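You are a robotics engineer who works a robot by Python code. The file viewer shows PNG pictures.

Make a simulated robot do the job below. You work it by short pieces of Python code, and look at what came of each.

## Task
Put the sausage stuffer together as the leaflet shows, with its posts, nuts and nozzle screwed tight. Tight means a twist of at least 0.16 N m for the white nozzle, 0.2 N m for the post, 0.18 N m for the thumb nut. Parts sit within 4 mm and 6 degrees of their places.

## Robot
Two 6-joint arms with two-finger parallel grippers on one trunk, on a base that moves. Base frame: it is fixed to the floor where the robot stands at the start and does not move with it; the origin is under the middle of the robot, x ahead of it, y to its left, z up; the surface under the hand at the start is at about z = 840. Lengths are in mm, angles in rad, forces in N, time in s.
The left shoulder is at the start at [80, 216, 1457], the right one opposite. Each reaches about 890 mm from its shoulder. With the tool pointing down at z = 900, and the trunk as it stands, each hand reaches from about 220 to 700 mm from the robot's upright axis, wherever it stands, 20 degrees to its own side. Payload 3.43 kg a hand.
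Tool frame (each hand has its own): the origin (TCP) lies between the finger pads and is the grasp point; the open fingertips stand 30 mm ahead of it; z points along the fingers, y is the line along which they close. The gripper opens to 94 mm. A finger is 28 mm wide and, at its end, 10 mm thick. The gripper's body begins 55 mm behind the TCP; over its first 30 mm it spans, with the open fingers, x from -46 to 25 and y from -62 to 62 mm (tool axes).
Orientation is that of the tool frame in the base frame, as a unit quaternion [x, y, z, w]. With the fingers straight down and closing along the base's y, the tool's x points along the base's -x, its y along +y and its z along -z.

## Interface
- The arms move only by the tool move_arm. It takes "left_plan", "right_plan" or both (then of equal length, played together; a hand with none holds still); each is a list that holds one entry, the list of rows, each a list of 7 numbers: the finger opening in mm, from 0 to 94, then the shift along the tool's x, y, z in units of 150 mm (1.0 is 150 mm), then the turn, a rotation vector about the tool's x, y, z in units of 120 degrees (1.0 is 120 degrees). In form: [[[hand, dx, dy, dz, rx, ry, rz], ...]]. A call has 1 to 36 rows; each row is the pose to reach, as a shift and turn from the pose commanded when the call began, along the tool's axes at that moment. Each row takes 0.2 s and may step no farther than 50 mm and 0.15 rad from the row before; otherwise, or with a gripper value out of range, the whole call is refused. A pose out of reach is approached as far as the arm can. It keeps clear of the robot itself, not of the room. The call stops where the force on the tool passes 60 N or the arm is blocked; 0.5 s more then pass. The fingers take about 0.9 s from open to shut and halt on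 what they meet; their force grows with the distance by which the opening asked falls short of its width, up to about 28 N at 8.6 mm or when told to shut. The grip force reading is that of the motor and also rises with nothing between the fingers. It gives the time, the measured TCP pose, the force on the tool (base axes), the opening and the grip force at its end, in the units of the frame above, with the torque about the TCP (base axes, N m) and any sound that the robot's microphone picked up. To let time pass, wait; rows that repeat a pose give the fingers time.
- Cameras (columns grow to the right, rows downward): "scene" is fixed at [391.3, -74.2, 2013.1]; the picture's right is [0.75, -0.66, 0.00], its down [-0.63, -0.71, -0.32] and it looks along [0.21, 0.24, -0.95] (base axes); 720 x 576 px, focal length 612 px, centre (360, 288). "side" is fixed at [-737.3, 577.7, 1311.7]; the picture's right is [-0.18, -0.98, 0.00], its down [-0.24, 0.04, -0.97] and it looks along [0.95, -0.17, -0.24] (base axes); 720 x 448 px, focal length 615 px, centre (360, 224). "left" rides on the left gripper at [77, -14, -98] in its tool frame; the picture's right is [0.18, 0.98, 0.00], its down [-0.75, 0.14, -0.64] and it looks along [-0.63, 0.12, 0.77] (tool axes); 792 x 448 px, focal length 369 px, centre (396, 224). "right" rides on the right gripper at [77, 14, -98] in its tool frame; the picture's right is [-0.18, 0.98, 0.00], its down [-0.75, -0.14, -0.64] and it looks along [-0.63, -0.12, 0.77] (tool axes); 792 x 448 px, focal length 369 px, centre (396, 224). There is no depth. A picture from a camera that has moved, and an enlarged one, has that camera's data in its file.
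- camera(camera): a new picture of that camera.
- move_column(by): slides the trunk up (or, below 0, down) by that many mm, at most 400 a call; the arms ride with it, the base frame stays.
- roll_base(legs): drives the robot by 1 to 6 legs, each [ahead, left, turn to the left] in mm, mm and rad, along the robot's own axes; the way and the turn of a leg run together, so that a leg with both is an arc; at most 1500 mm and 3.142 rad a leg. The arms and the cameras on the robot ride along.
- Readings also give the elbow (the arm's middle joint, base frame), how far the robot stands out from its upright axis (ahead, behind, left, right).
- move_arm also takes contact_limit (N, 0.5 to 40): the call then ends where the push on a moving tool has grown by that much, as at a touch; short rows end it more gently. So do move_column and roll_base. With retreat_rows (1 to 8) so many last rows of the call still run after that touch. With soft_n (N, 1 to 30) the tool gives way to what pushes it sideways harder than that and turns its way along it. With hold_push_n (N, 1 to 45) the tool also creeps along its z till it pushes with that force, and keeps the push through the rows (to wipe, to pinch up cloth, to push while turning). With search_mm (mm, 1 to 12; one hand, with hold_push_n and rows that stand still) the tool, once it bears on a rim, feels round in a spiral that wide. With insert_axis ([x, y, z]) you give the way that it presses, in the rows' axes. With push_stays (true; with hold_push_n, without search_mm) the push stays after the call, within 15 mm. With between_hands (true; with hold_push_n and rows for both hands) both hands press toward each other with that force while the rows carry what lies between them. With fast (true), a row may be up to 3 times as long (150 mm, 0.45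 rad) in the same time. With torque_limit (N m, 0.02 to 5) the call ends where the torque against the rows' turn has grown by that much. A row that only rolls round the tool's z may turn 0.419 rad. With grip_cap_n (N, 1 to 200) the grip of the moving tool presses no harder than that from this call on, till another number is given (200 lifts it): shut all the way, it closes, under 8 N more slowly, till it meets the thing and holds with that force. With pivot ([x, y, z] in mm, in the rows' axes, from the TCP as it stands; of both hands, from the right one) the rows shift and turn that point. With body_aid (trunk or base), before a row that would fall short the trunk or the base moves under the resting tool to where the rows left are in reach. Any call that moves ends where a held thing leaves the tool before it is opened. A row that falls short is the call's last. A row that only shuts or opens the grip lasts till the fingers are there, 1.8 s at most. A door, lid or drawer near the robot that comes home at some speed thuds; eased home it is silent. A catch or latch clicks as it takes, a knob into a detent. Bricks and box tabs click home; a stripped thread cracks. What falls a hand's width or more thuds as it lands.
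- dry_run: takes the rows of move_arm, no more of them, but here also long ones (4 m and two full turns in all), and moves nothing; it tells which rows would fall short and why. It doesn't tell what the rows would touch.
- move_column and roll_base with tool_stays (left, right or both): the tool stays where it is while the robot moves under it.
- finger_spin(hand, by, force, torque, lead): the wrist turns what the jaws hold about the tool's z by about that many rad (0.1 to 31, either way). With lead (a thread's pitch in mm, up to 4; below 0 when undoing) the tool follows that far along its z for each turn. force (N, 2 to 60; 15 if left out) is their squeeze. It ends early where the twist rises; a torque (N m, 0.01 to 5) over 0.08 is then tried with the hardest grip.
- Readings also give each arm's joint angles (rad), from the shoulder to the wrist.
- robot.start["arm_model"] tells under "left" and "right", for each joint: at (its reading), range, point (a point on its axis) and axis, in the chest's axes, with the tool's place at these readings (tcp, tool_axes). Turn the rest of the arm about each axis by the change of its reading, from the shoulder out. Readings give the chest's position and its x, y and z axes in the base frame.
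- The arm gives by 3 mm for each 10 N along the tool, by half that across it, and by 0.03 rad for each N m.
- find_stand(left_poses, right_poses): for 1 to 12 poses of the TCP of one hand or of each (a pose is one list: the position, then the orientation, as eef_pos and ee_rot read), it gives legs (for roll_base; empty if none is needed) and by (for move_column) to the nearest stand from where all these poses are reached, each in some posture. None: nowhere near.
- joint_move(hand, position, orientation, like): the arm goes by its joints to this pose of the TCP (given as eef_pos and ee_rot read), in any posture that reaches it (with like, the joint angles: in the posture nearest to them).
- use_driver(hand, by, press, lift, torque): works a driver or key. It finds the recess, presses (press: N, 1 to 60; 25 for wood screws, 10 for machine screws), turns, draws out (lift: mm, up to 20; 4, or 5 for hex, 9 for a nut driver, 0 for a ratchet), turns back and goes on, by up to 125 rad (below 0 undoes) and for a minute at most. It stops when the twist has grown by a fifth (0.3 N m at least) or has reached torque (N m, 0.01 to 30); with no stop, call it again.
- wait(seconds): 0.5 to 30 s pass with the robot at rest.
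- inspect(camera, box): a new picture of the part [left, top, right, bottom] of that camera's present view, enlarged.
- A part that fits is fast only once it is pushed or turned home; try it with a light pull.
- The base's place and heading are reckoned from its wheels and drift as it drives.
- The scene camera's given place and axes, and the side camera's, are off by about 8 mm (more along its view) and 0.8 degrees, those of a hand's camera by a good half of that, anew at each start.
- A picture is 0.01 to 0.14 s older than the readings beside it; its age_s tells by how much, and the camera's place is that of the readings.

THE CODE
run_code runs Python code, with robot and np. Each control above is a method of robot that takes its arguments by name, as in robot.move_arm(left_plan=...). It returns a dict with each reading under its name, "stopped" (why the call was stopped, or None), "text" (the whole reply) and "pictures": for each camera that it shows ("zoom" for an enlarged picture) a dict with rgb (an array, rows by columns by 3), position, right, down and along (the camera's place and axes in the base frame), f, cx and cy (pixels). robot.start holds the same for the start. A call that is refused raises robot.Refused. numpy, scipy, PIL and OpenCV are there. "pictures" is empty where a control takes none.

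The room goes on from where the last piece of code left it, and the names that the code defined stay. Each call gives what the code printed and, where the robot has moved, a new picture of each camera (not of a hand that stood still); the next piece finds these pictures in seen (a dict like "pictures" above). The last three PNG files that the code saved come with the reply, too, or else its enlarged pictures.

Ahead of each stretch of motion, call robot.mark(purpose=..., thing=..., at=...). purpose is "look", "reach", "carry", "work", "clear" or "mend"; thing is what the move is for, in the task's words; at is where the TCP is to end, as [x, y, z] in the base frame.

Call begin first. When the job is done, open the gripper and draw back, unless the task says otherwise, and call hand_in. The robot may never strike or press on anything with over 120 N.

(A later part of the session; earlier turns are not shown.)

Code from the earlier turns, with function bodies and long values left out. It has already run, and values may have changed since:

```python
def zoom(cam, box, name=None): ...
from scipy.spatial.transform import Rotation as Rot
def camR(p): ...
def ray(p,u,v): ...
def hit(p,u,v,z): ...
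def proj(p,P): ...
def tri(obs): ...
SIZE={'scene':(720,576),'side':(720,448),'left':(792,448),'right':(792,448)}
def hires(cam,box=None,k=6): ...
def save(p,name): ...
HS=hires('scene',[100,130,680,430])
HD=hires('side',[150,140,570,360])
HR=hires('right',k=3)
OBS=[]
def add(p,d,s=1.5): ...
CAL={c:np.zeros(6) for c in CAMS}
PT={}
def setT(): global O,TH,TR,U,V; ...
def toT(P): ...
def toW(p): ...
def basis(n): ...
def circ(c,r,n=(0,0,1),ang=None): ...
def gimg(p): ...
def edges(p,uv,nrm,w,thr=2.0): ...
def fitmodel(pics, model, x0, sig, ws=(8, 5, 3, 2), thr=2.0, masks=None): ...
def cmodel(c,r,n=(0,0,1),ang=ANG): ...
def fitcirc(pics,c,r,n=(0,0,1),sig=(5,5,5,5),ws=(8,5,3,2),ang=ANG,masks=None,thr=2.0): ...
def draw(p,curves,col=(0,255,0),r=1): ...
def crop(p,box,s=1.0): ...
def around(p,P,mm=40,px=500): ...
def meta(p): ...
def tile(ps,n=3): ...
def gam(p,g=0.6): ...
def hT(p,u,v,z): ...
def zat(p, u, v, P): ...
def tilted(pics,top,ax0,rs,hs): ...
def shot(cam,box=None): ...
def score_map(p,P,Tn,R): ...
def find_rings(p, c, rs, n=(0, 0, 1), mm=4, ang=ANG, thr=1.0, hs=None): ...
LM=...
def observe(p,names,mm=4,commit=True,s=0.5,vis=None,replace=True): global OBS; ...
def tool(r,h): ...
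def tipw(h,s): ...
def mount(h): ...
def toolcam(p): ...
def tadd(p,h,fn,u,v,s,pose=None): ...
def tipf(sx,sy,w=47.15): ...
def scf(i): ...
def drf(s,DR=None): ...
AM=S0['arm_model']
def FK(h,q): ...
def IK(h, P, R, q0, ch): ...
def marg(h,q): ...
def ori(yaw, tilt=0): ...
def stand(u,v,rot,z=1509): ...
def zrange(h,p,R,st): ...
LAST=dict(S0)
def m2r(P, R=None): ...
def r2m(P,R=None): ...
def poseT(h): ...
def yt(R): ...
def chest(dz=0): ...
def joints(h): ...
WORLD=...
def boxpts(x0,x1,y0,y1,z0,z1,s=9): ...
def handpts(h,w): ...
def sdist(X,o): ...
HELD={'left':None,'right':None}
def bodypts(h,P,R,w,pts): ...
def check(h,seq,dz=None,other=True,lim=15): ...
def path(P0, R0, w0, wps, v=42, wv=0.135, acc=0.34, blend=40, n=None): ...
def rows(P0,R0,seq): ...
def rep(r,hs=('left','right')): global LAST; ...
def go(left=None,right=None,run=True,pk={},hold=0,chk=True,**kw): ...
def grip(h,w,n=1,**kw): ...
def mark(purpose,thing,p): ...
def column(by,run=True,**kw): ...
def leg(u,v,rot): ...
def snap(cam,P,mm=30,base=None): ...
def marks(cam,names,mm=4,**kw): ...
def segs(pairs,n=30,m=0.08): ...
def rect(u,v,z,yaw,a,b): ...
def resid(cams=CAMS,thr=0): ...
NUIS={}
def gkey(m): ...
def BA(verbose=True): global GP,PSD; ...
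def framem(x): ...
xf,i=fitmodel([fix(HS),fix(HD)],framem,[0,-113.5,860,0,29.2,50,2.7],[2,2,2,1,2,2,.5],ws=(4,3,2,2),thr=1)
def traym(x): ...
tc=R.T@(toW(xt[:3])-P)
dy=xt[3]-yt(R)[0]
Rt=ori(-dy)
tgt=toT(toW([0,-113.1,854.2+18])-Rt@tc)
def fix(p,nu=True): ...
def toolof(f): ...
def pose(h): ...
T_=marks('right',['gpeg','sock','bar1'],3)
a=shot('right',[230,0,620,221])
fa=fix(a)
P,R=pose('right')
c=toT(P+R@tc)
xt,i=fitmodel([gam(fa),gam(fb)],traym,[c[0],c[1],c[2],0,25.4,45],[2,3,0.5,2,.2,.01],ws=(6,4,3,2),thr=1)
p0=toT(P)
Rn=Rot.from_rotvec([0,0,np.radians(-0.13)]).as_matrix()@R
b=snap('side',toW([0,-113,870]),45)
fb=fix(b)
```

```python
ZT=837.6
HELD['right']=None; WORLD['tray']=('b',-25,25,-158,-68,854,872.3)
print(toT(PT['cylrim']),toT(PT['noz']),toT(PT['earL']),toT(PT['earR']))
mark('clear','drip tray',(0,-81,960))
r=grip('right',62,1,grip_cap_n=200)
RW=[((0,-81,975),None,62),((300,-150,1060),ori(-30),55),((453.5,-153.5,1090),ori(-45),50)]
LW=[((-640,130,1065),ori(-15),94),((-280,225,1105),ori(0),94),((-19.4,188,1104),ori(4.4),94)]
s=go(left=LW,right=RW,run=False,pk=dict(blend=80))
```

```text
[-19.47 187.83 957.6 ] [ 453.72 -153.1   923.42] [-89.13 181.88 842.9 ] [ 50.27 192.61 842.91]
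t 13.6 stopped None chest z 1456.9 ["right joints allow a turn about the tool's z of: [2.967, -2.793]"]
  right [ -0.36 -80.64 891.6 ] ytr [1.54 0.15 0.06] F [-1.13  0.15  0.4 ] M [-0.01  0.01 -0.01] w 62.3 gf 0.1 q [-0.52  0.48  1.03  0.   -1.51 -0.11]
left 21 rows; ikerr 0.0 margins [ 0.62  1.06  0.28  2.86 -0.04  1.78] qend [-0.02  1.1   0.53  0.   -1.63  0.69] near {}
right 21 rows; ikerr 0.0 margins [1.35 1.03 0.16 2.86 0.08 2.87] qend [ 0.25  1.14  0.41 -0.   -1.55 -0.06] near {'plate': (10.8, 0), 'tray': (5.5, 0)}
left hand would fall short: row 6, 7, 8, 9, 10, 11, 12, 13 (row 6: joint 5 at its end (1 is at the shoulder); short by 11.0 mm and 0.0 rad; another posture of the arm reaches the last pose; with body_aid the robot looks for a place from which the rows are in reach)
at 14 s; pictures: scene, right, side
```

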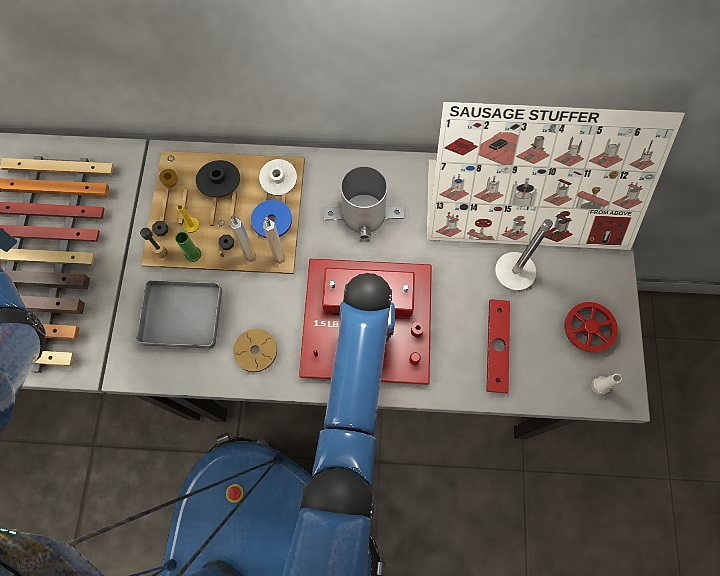

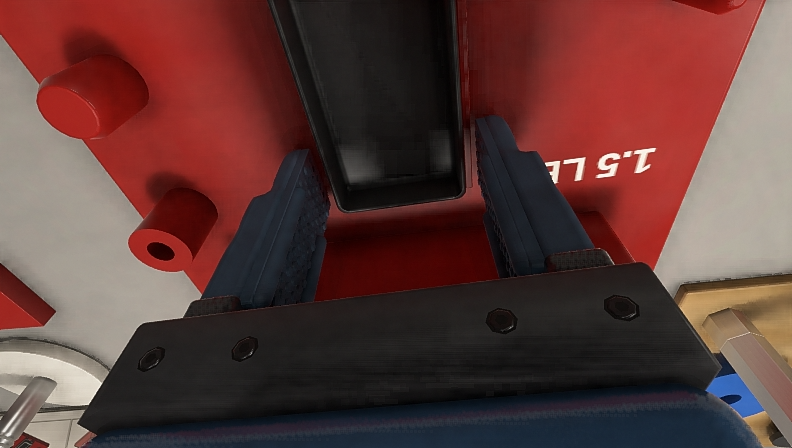

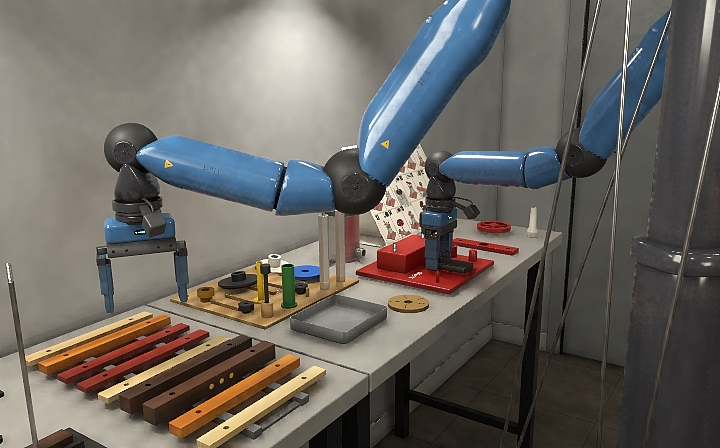

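```python
RW=[((0,-81,975),None,62),((300,-150,1055),ori(-30),55),((453.7,-153.1,1112),ori(-45),50)]
LW=[((-600,170,1035),ori(-15),94),((-270,225,1070),ori(0),94),((-19.5,187.8,1104),ori(4.4),94)]
s=go(left=LW,right=RW,run=False,pk=dict(blend=80))
d=robot.dry_run(**{h+'_plan':[rows(*pose(h),s[h])] for h in s})
if 'short' not in d['text'].split('\n')[0] or 'no row' in d['text']:
    mark('reach','cylinder',(-19.5,187.8,962))
    r=go(left=LW,right=RW,pk=dict(blend=80),chk=False)
```

```text
left 21 rows; ikerr 0.0 margins [0.63 1.06 0.28 2.86 0.09 1.77] qend [-0.02  1.1   0.53  0.   -1.63  0.69] near {}
right 21 rows; ikerr 0.0 margins [1.35 1.04 0.27 2.86 0.09 2.87] qend [ 0.25  1.12  0.52 -0.   -1.64 -0.06] near {'plate': (10.9, 0), 'tray': (5.5, 0)}
every row is in reach
t 18.7 stopped None chest z 1457.0 ["left joints allow a turn about the tool's z of: [3.665, -2.269]", "right joints allow a turn about the tool's z of: [2.967, -2.967]"]
  left [ -19.89  189.75 1103.2 ] ytr [4.41 0.   0.  ] F [ 0.35 -0.07 -0.5 ] M [-0.01  0.01 -0.01] w 94.3 gf 0.0 q [-0.02  1.14  0.46 -0.   -1.6   0.69]
  right [ 451.72 -152.15 1111.4 ] ytr [-45.29  -0.23  -0.23] F [-0.42  0.14 -0.7 ] M [-0.01  0.03 -0.01] w 50.0 gf 0.0 q [ 0.24  1.13  0.5  -0.   -1.63 -0.05]
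at 19 s; pictures: scene, right, left, side
```

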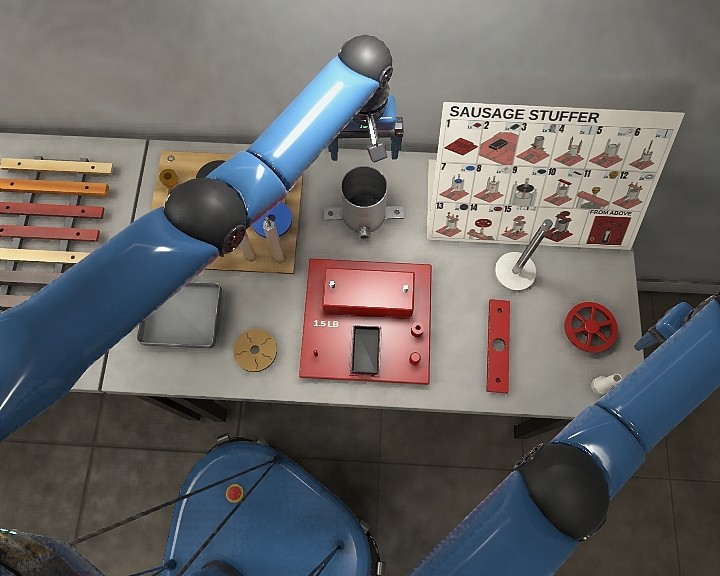

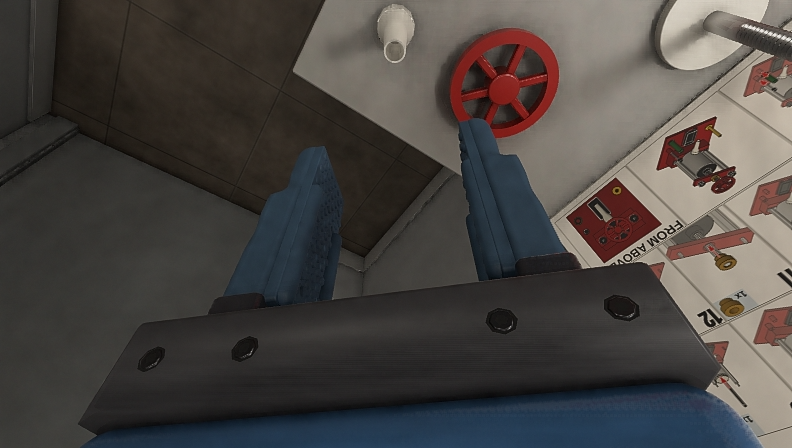

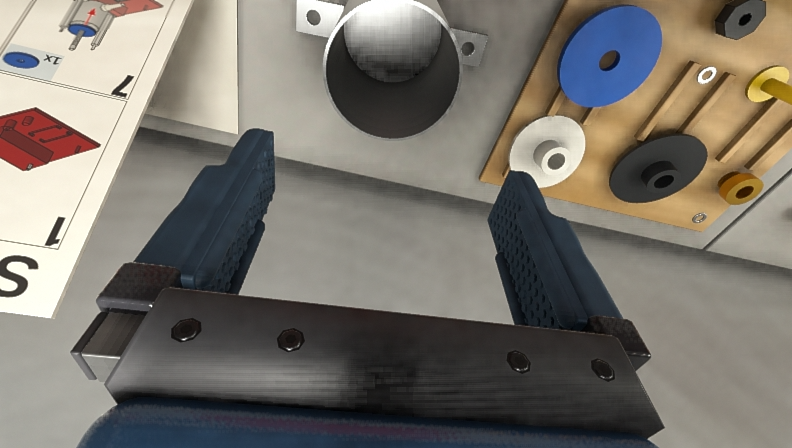

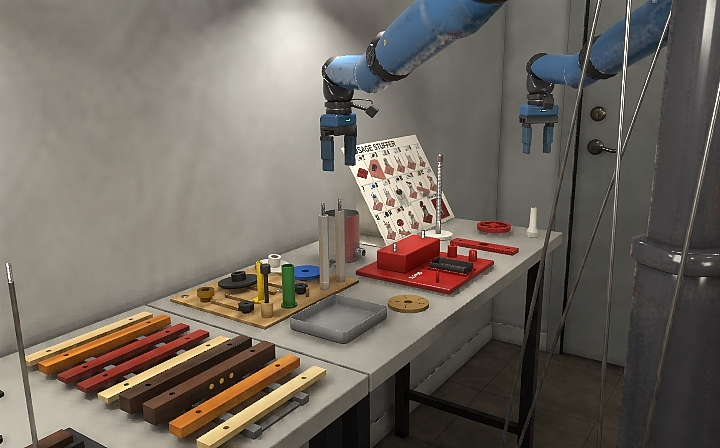

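```python
LM['wheel']=[49.9,40]; PT['wheel']=toW([438,-41,860]); OBS[:]=[o for o in OBS if o[1] not in('wheel','noz')]
LM['noz']=[7.4,8.5]; LM['pist']=[41.2]; PT['pist']=toW([296,71,849.6])
T_=marks('left',['earL','earR','cylrim','blue','white','lid','brass','w2','nut2'],4)
T_+=marks('right',['noz','wheel','pist'],5)
T_+=observe(HS,['noz','wheel','pist'],3); T_+=observe(HD,['noz','wheel'],3); T_+=observe(HR,['wheel','pist'],3)
save(tile(T_,7),'l2.png'); BA(); setT()
G1=shot('side',[290,85,410,160]); G2=shot('side',[295,195,385,251]); G3=shot('scene',[310,90,430,186]); G4=shot('side',[490,80,610,155])
save(tile([G1,G2,G3,G4],2),'l1.png')
```

```text
left earL {'n': 120, 'inl': 0.72, 'med': 0.49, 'q': 5.0, 'shift': array([ 0.91, -0.76]), 'scale': -1.2, 'ppm': 6.6} 
left earR {'n': 120, 'inl': 0.92, 'med': 0.23, 'q': 6.2, 'shift': array([ 1.2 , -0.89]), 'scale': 3.2, 'ppm': 6.9} 
left cylrim {'n': 215, 'inl': 1.0, 'med': 0.13, 'q': 4.3, 'shift': array([ 1.07, -1.19]), 'scale': -0.0, 'ppm': 3.9} 
left blue {'n': 240, 'inl': 1.0, 'med': 0.22, 'q': 5.2, 'shift': array([ 0.96, -1.25]), 'scale': 0.0, 'ppm': 4.1} 
left white {'n': 240, 'inl': 0.97, 'med': 0.14, 'q': 5.1, 'shift': array([ 0.98, -1.4 ]), 'scale': 0.1, 'ppm': 6.0} 
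left lid {'n': 232, 'inl': 0.99, 'med': 0.11, 'q': 3.1, 'shift': array([ 0.95, -1.43]), 'scale': 0.0, 'ppm': 5.6} 
left brass {'n': 240, 'inl': 0.99, 'med': 0.12, 'q': 5.1, 'shift': array([ 0.93, -1.45]), 'scale': 0.2, 'ppm': 5.4} 
left w2 {'n': 240, 'inl': 0.6, 'med': 0.73, 'q': 6.5, 'shift': array([ 1.13, -1.34]), 'scale': -2.1, 'ppm': 6.3} REJECT
left nut2 {'n': 120, 'inl': 0.95, 'med': 0.22, 'q': 3.9, 'shift': array([ 0.68, -1.17]), 'scale': -1.2, 'ppm': 7.3} 
right noz {'n': 181, 'inl': 0.45, 'med': 1.19, 'q': 2.2, 'shift': array([ 0.36, -0.66]), 'scale': -0.3, 'ppm': 8.2} REJECT
right wheel {'n': 223, 'inl': 0.96, 'med': 0.18, 'q': 3.4, 'shift': array([ 0.45, -0.35]), 'scale': 0.2, 'ppm': 3.6} 
right pist {'n': 74, 'inl': 0.91, 'med': 0.26, 'q': 3.4, 'shift': array([ 1.2 , -0.75]), 'scale': 0.3, 'ppm': 4.1} 
scene noz {'n': 240, 'inl': 0.85, 'med': 0.38, 'q': 3.7, 'shift': array([-0.25,  0.26]), 'scale': -7.8, 'ppm': 3.3} 
scene wheel {'n': 240, 'inl': 1.0, 'med': 0.15, 'q': 3.9, 'shift': array([ 0.33, -0.22]), 'scale': -0.0, 'ppm': 3.1} 
scene pist {'n': 106, 'inl': 0.91, 'med': 0.17, 'q': 4.9, 'shift': array([-0.07, -0.16]), 'scale': 0.1, 'ppm': 3.0} 
side noz {'n': 240, 'inl': 0.82, 'med': 0.39, 'q': 3.5, 'shift': array([ 0.04, -0.17]), 'scale': -0.2, 'ppm': 2.1} 
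side wheel {'n': 240, 'inl': 0.96, 'med': 0.13, 'q': 4.1, 'shift': array([-0.13, -0.26]), 'scale': -0.2, 'ppm': 2.0} 
right wheel {'n': 240, 'inl': 1.0, 'med': 0.11, 'q': 3.8, 'shift': array([0.12, 0.26]), 'scale': -0.2, 'ppm': 2.1} 
right pist {'n': 120, 'inl': 0.96, 'med': 0.1, 'q': 5.3, 'shift': array([0.29, 0.03]), 'scale': 0.1, 'ppm': 2.3} 
rms 0.30 bad []
left [-0.12  0.17  0.27] [ 1.76 -4.17 -5.91] +- [0.08 0.05 0.05] [0.17 0.24 0.36]
right [ 0.27 -0.38  0.05] [0.74 1.6  1.96] +- [0.07 0.06 0.04] [0.17 0.22 0.36]
drift 1 [ 0.85 -3.35] -0.288
nuis [('r', [0.01, 0.08, 0.0], [0.2, -0.2, -0.9])]
at 19 s; pictures: l2.png, l1.png
```

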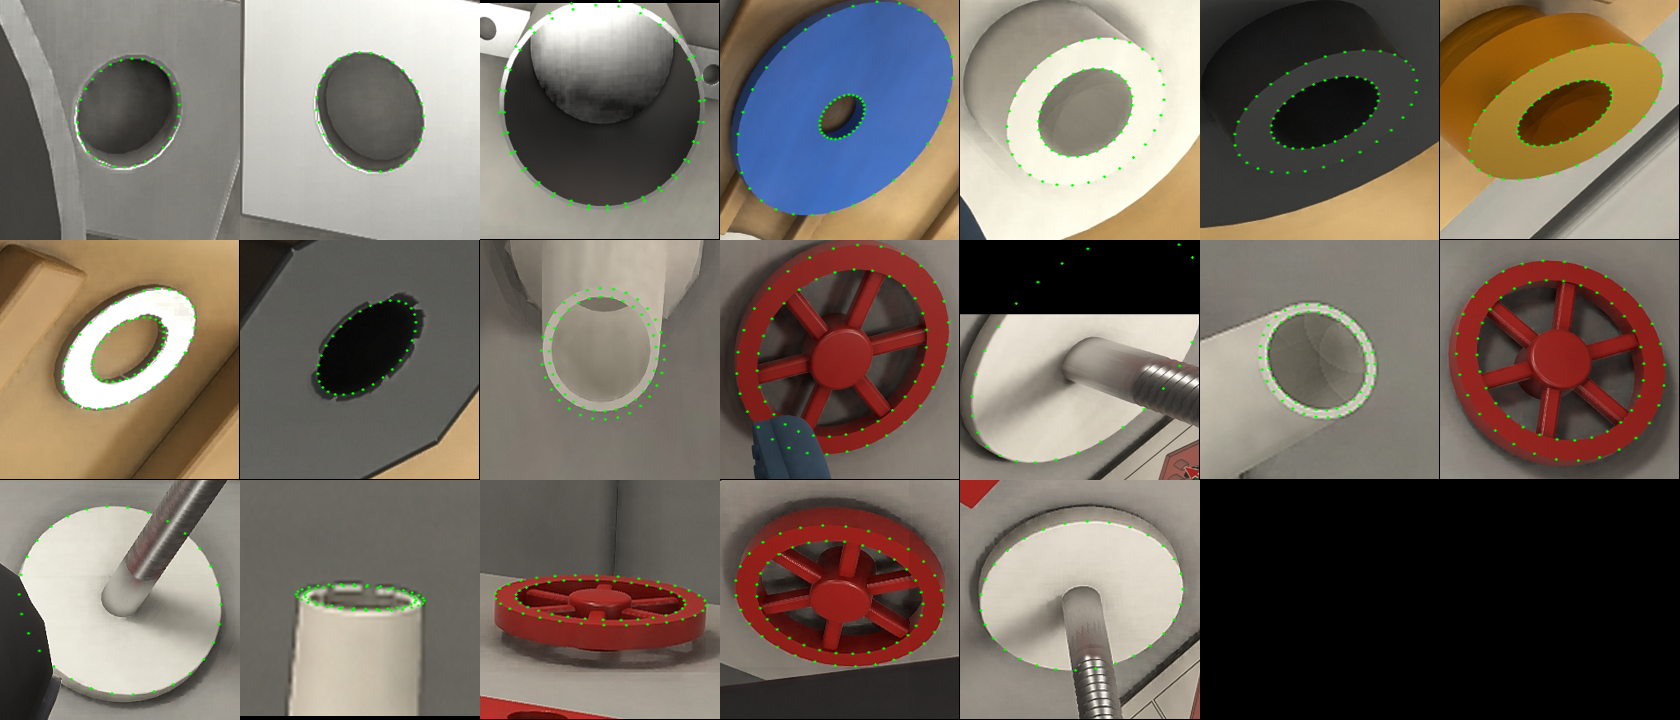

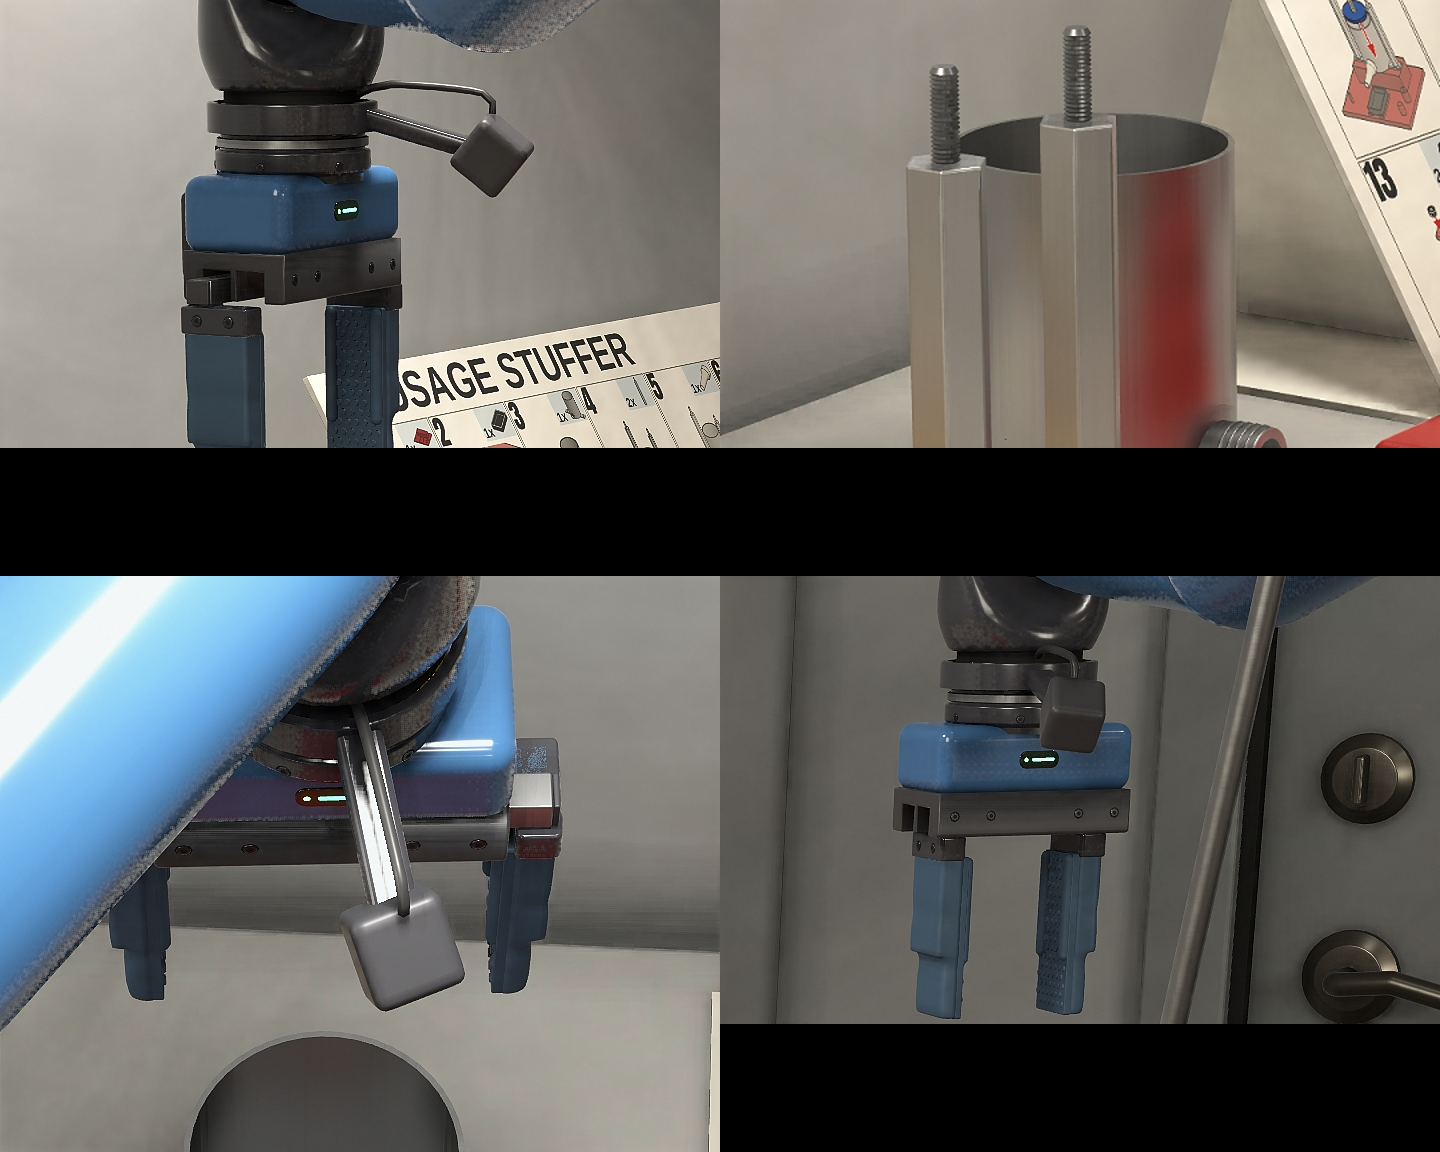

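```python
def camhull(h):
    t,M=mount(h); return t+boxpts(-14,14,-14,14,-27,1,7)@M.T
_BODY={h:np.vstack([boxpts(-24,24,-51,51,-74,-54),boxpts(-24,24,-51,51,-102,-74),boxpts(-46,-24,-30,30,-100,-60),camhull(h),boxpts(-34,34,-34,34,-170,-105,14)]) for h in AM}
LM['noz']=[6.4,7.8]
for n in ['cylrim','noz','pist','wheel']: print(n,toT(PT[n]))
P,R=poseT('left'); print(P,yt(R))
r=column(-104)
```

```text
cylrim [-19.39 187.44 957.99]
noz [ 453.13 -153.41  923.69]
pist [295.68  70.98 849.84]
wheel [438.02 -40.93 860.15]
[ -19.04  190.73 1103.67] [ 4.41 -0.05  0.15]
left 6 rows; ikerr 0.0 margins [1.85 1.04 0.22 2.86 0.4  2.32] qend [-0.01  1.13  0.47 -0.   -1.6   0.68] near {'cyl': (10.7, 5)}
right 6 rows; ikerr 0.0 margins [1.63 1.04 0.27 2.86 0.37 2.96] qend [ 0.24  1.12  0.52 -0.   -1.64 -0.04] near {}
t 20.5 stopped None chest z 1352.4 []
  left [ -19.28  191.24 1001.1 ] ytr [4.39 0.15 0.06] F [ 0.07 -0.64  0.5 ] M [-0.01  0.01 -0.02] w 94.3 gf 0.1 q [-0.01  1.14  0.46 -0.   -1.6   0.69]
  right [ 453.04 -152.81 1008.1 ] ytr [-45.31  -0.23  -0.23] F [-0.21 -0.07  0.  ] M [-0.04  0.04  0.01] w 50.0 gf 0.1 q [ 0.24  1.13  0.5  -0.   -1.63 -0.05]
at 20 s; pictures: scene, right, left, side
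```

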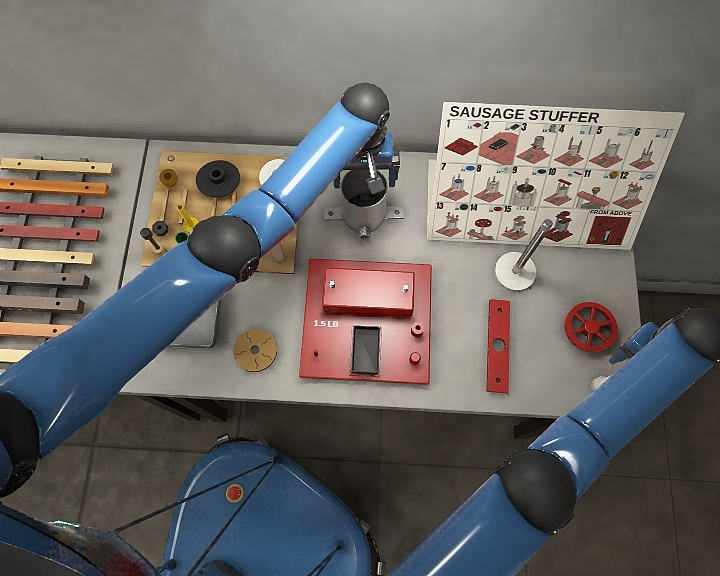

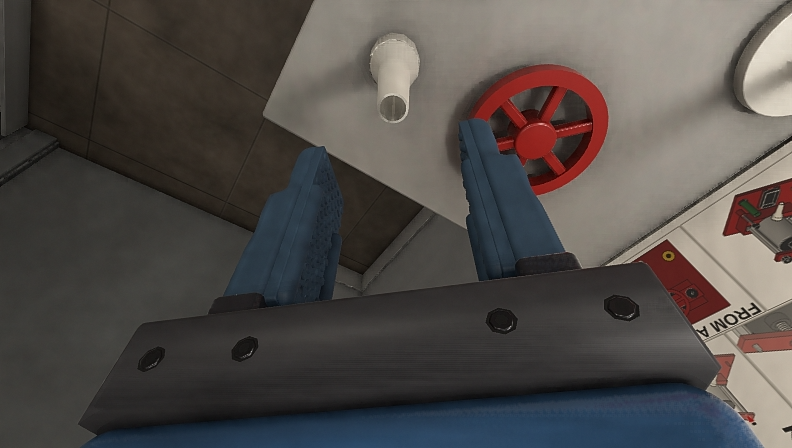

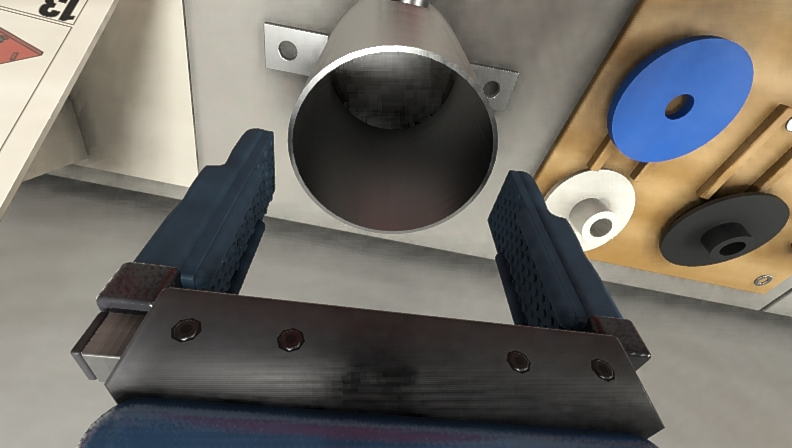

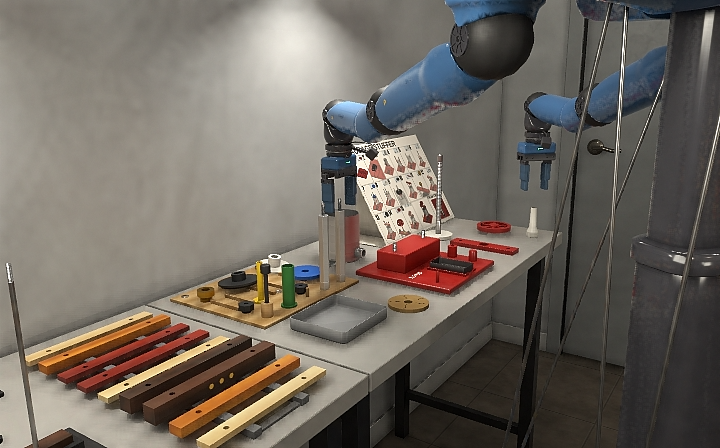

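```python
T_=marks('left',['earL','earR','cylrim','blue','white','lid'],3)
T_+=marks('right',['noz','wheel'],3)
save(tile(T_,8),'l2.png'); BA(); setT()
P,R=pose('left'); print(toT(P),yt(R),'cyl in tool',R.T@(PT['cylrim']-P),toT(PT['cylrim']))
print(toT(PT['earL']),toT(PT['earR']))
```

```text
left earL {'n': 117, 'inl': 0.77, 'med': 0.48, 'q': 3.8, 'shift': array([-0.21, -0.22]), 'scale': -1.2, 'ppm': 8.6} 
left earR {'n': 120, 'inl': 0.93, 'med': 0.31, 'q': 4.9, 'shift': array([-0.06, -0.31]), 'scale': 3.3, 'ppm': 9.2} 
left cylrim {'n': 240, 'inl': 0.98, 'med': 0.13, 'q': 5.3, 'shift': array([ 0.05, -0.5 ]), 'scale': -0.2, 'ppm': 4.0} 
left blue {'n': 240, 'inl': 1.0, 'med': 0.17, 'q': 5.7, 'shift': array([-0.21, -0.33]), 'scale': 0.0, 'ppm': 4.2} 
left white {'n': 238, 'inl': 0.99, 'med': 0.17, 'q': 5.3, 'shift': array([-0.15, -0.39]), 'scale': 0.1, 'ppm': 7.6} 
left lid {'n': 226, 'inl': 0.91, 'med': 0.15, 'q': 3.1, 'shift': array([-0.28, -0.38]), 'scale': 0.1, 'ppm': 7.0} 
right noz {'n': 240, 'inl': 0.51, 'med': 0.94, 'q': 1.8, 'shift': array([-1.28, -1.46]), 'scale': 3.8, 'ppm': 11.7} REJECT
right wheel {'n': 204, 'inl': 0.9, 'med': 0.3, 'q': 2.8, 'shift': array([-1.15, -0.96]), 'scale': 0.3, 'ppm': 3.7} 
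rms 0.31 bad []
left [-0.09  0.17  0.28] [ 1.75 -4.09 -5.92] +- [0.07 0.05 0.04] [0.16 0.23 0.36]
right [ 0.27 -0.4   0.06] [0.78 1.61 1.94] +- [0.07 0.06 0.04] [0.17 0.22 0.35]
drift 1 [ 0.96 -3.28] -0.277
nuis [('r', [0.01, 0.02, -0.01], [-0.0, -1.0, 0.3]), ('r', [0.0, 0.08, 0.0], [0.1, -0.4, -0.9])]
[ -19.23  191.   1000.61] [4.41 0.03 0.05] cyl in tool [ 3.52  0.38 42.82] [-19.38 187.48 957.79]
[-89.21 182.21 842.31] [ 50.29 192.6  842.4 ]
at 20 s; pictures: l2.png
```

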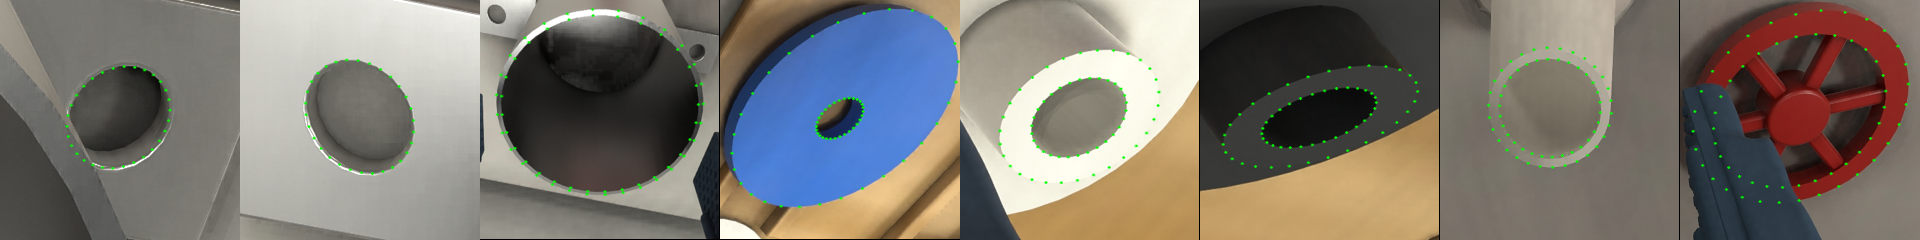

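```python
r=column(-38,contact_limit=8)
T_=marks('left',['cylrim'],3,commit=False)
```

```text
left 6 rows; ikerr 0.0 margins [1.85 1.03 0.22 2.86 0.41 2.32] qend [-0.01  1.14  0.47 -0.   -1.6   0.69] near {'cyl': (0.6, 5)}
right 6 rows; ikerr 0.0 margins [1.62 1.04 0.25 2.86 0.37 2.96] qend [ 0.24  1.13  0.5  -0.   -1.63 -0.05] near {}
t 23.5 stopped None chest z 1314.8 []
  left [-20.76 190.28 962.6 ] ytr [4.41 0.   0.  ] F [0.   0.14 1.  ] M [ 0.01 -0.01 -0.02] w 94.3 gf 0.1 q [-0.01  1.13  0.46 -0.   -1.6   0.69]
  right [ 454.13 -152.49  969.3 ] ytr [-45.29  -0.23  -0.23] F [-0.42  0.29  0.7 ] M [-0.   -0.01  0.03] w 50.0 gf 0.0 q [ 0.24  1.14  0.48 -0.   -1.62 -0.05]
left cylrim {'n': 240, 'inl': 0.93, 'med': 0.19, 'q': 4.2, 'shift': array([-0.52, -0.8 ]), 'scale': -0.2, 'ppm': 4.0}
at 23 s; pictures: scene, right, left, side, 230_zoom.png
```

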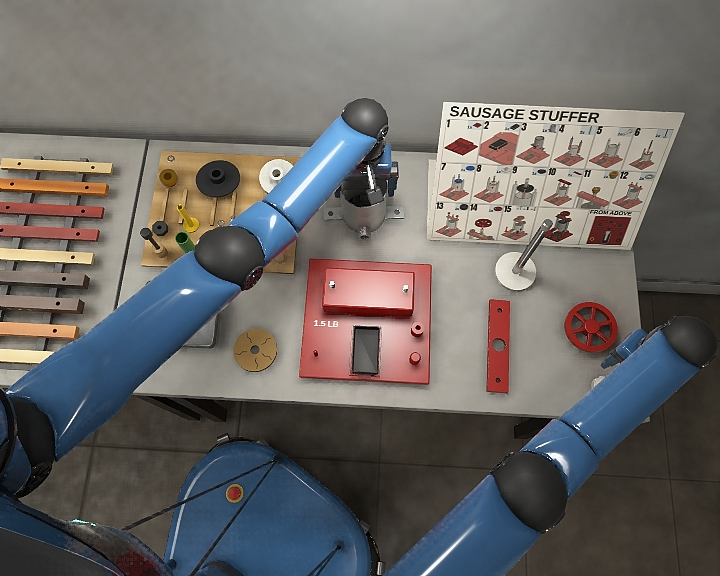

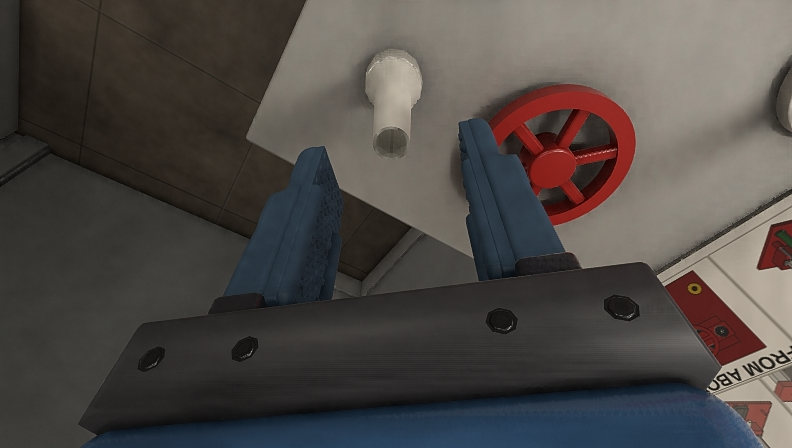

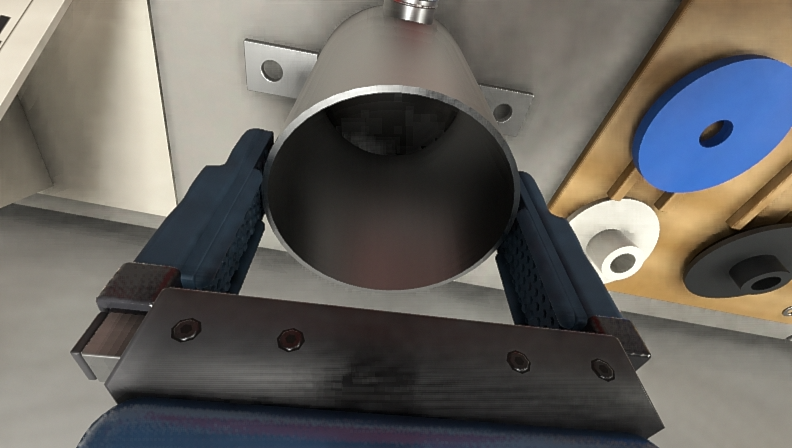

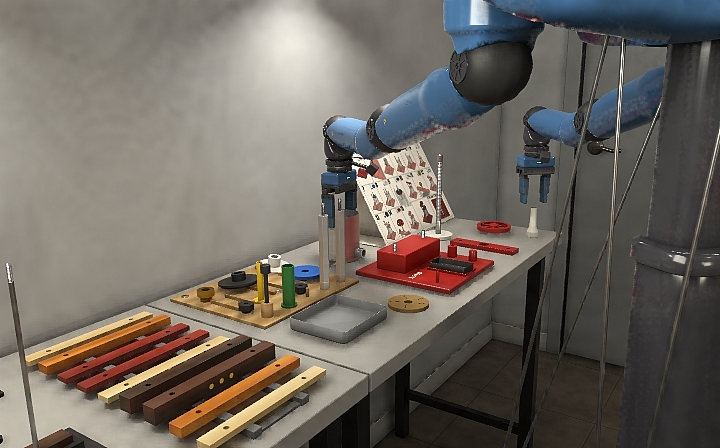

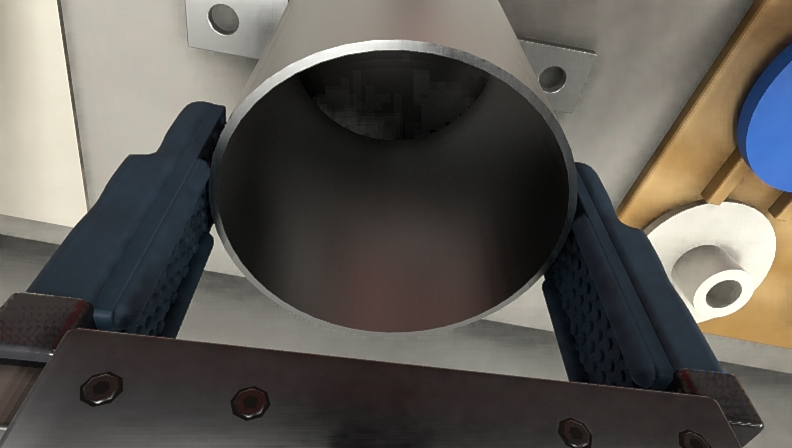

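```python
def intool(p):
    t,M=mount(p['cam']); c=CAL[p['cam']]; R=M@Rot.from_rotvec(c[:3]).as_matrix()
    q=dict(p); q.update(position=t+M@c[3:],right=R[:,0],down=R[:,1],along=R[:,2],fixed=True); return q
def snapt(h,x,mm):
    W,H=SIZE[h]; b=intool(dict(cam=h,f=369.2,cx=396,cy=224)); uv=proj(b,np.array(x,float)); d=(np.asarray(x)-b['position'])@b['along']
    hh=min(max(mm*b['f']/d,H/12),H/2); hw=hh*W/H; u=np.clip(uv[0],hw,W-hw); v=np.clip(uv[1],hh,H-hh)
    return intool(shot(h,[u-hw,v-hh,u+hw,v+hh]))
def cylm(x):
    R=Rot.from_rotvec(x[3:6]).as_matrix(); n=R[:,2]
    M=[cmodel(x[:3],43.3,n),cmodel(x[:3],45.4,n)]+[cmodel(x[:3]+R@[0,s*70,115.5],6.05,n) for s in(1,-1)]
    return np.vstack([m[0] for m in M]),np.vstack([m[1] for m in M])
def cylfit(x0):
    ps=[snapt('left',x0[:3],45),snapt('left',np.r_[x0[0],70,x0[2]+115],16),snapt('left',np.r_[x0[0],-70,x0[2]+115],16)]
    x,i=fitmodel(ps,cylm,x0,[2,2,2,.03,.03,.03],ws=(16,10,5,3,2),thr=1.5); print(x[:3],np.degrees(x[3:]),i)
    save(tile([draw(p,[cylm(x)[0][::3]]) for p in ps],2),'l1.png'); return x
r=grip('left',80,1)
xc=cylfit(np.array([3.5,0,4.8,0,0,0]))
```

```text
t 24.7 stopped None chest z 1316.1 ["left joints allow a turn about the tool's z of: [3.665, -2.269]"]
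  left [-18.7  190.61 962.  ] ytr [ 4.41 -0.06  0.15] F [-1.99 -0.69  0.1 ] M [ 0.06 -0.16  0.01] w 92.3 gf 27.8 q [-0.01  1.13  0.48 -0.   -1.61  0.69]
[3.23 0.13 3.93] [ 0.09 -0.05  0.06] {'n': 615, 'inl': 0.73, 'med': 0.45}
at 25 s; pictures: scene, side, l1.png
```

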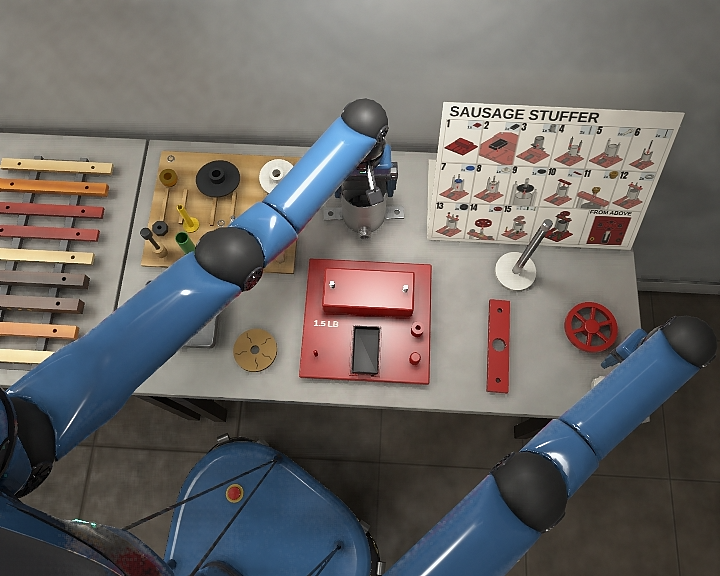

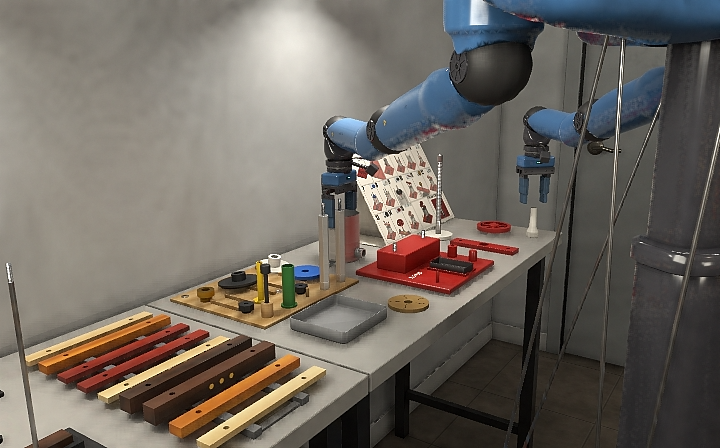

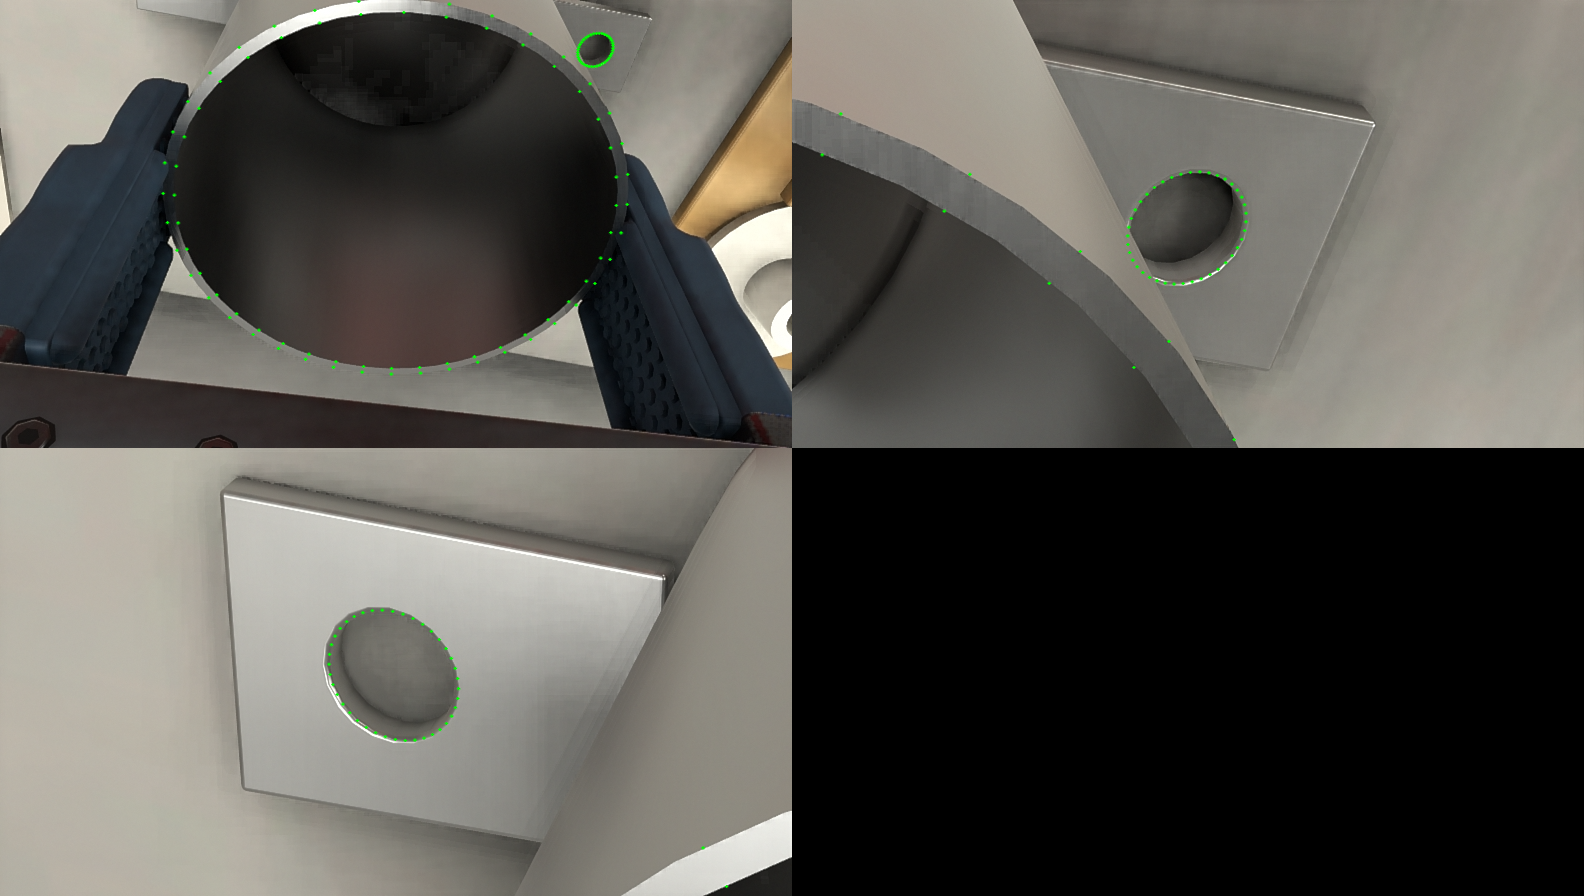

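```python
def cylpts(c,r,z0,z1,s=12):
    a=np.linspace(0,2*np.pi,max(8,int(2*np.pi*r/8)),endpoint=False); return np.vstack([np.c_[c[0]+r*np.cos(a),c[1]+r*np.sin(a),np.full(len(a),z)] for z in np.linspace(z0,z1,max(2,int(abs(z1-z0)/s)+1))])
WORLD.pop('cyl'); HELD['left']=np.vstack([cylpts((3.2,0),46,4,124),boxpts(-11,17,-85,85,119.5,124),boxpts(45,66,-13,13,88,114)])
mark('carry','cylinder',(0,3,1024))
print(LAST['trunk travel left (down, up)'])
r=column(LAST['trunk travel left (down, up)'][1]-1)
xc=cylfit(xc)
```

```text
[-646.0, 194.0]
left 6 rows; ikerr 0.0 margins [1.85 1.03 0.2  2.86 0.42 2.31] qend [-0.02  1.14  0.45 -0.   -1.59  0.69] near {}
right 6 rows; ikerr 0.0 margins [1.62 1.01 0.2  2.86 0.41 2.95] qend [ 0.25  1.15  0.45 -0.   -1.6  -0.05] near {}
t 27.7 stopped None chest z 1507.7 []
  left [ -20.09  192.32 1154.3 ] ytr [ 4.41 -0.06  0.15] F [ 0.42 -0.14 -6.3 ] M [ 0.08 -0.01  0.  ] w 91.5 gf 28.8 q [-0.01  1.13  0.48 -0.   -1.61  0.68]
  right [ 451.1  -151.95 1162.  ] ytr [-45.29  -0.34  -0.23] F [-0.22 -0.49 -0.1 ] M [-0.03 -0.01  0.02] w 50.0 gf 0.2 q [ 0.24  1.13  0.5  -0.   -1.63 -0.05]
[2.61 0.42 5.18] [1.49 0.14 0.75] {'n': 576, 'inl': 0.79, 'med': 0.51}
at 28 s; pictures: scene, right, left, side, l1.png
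```

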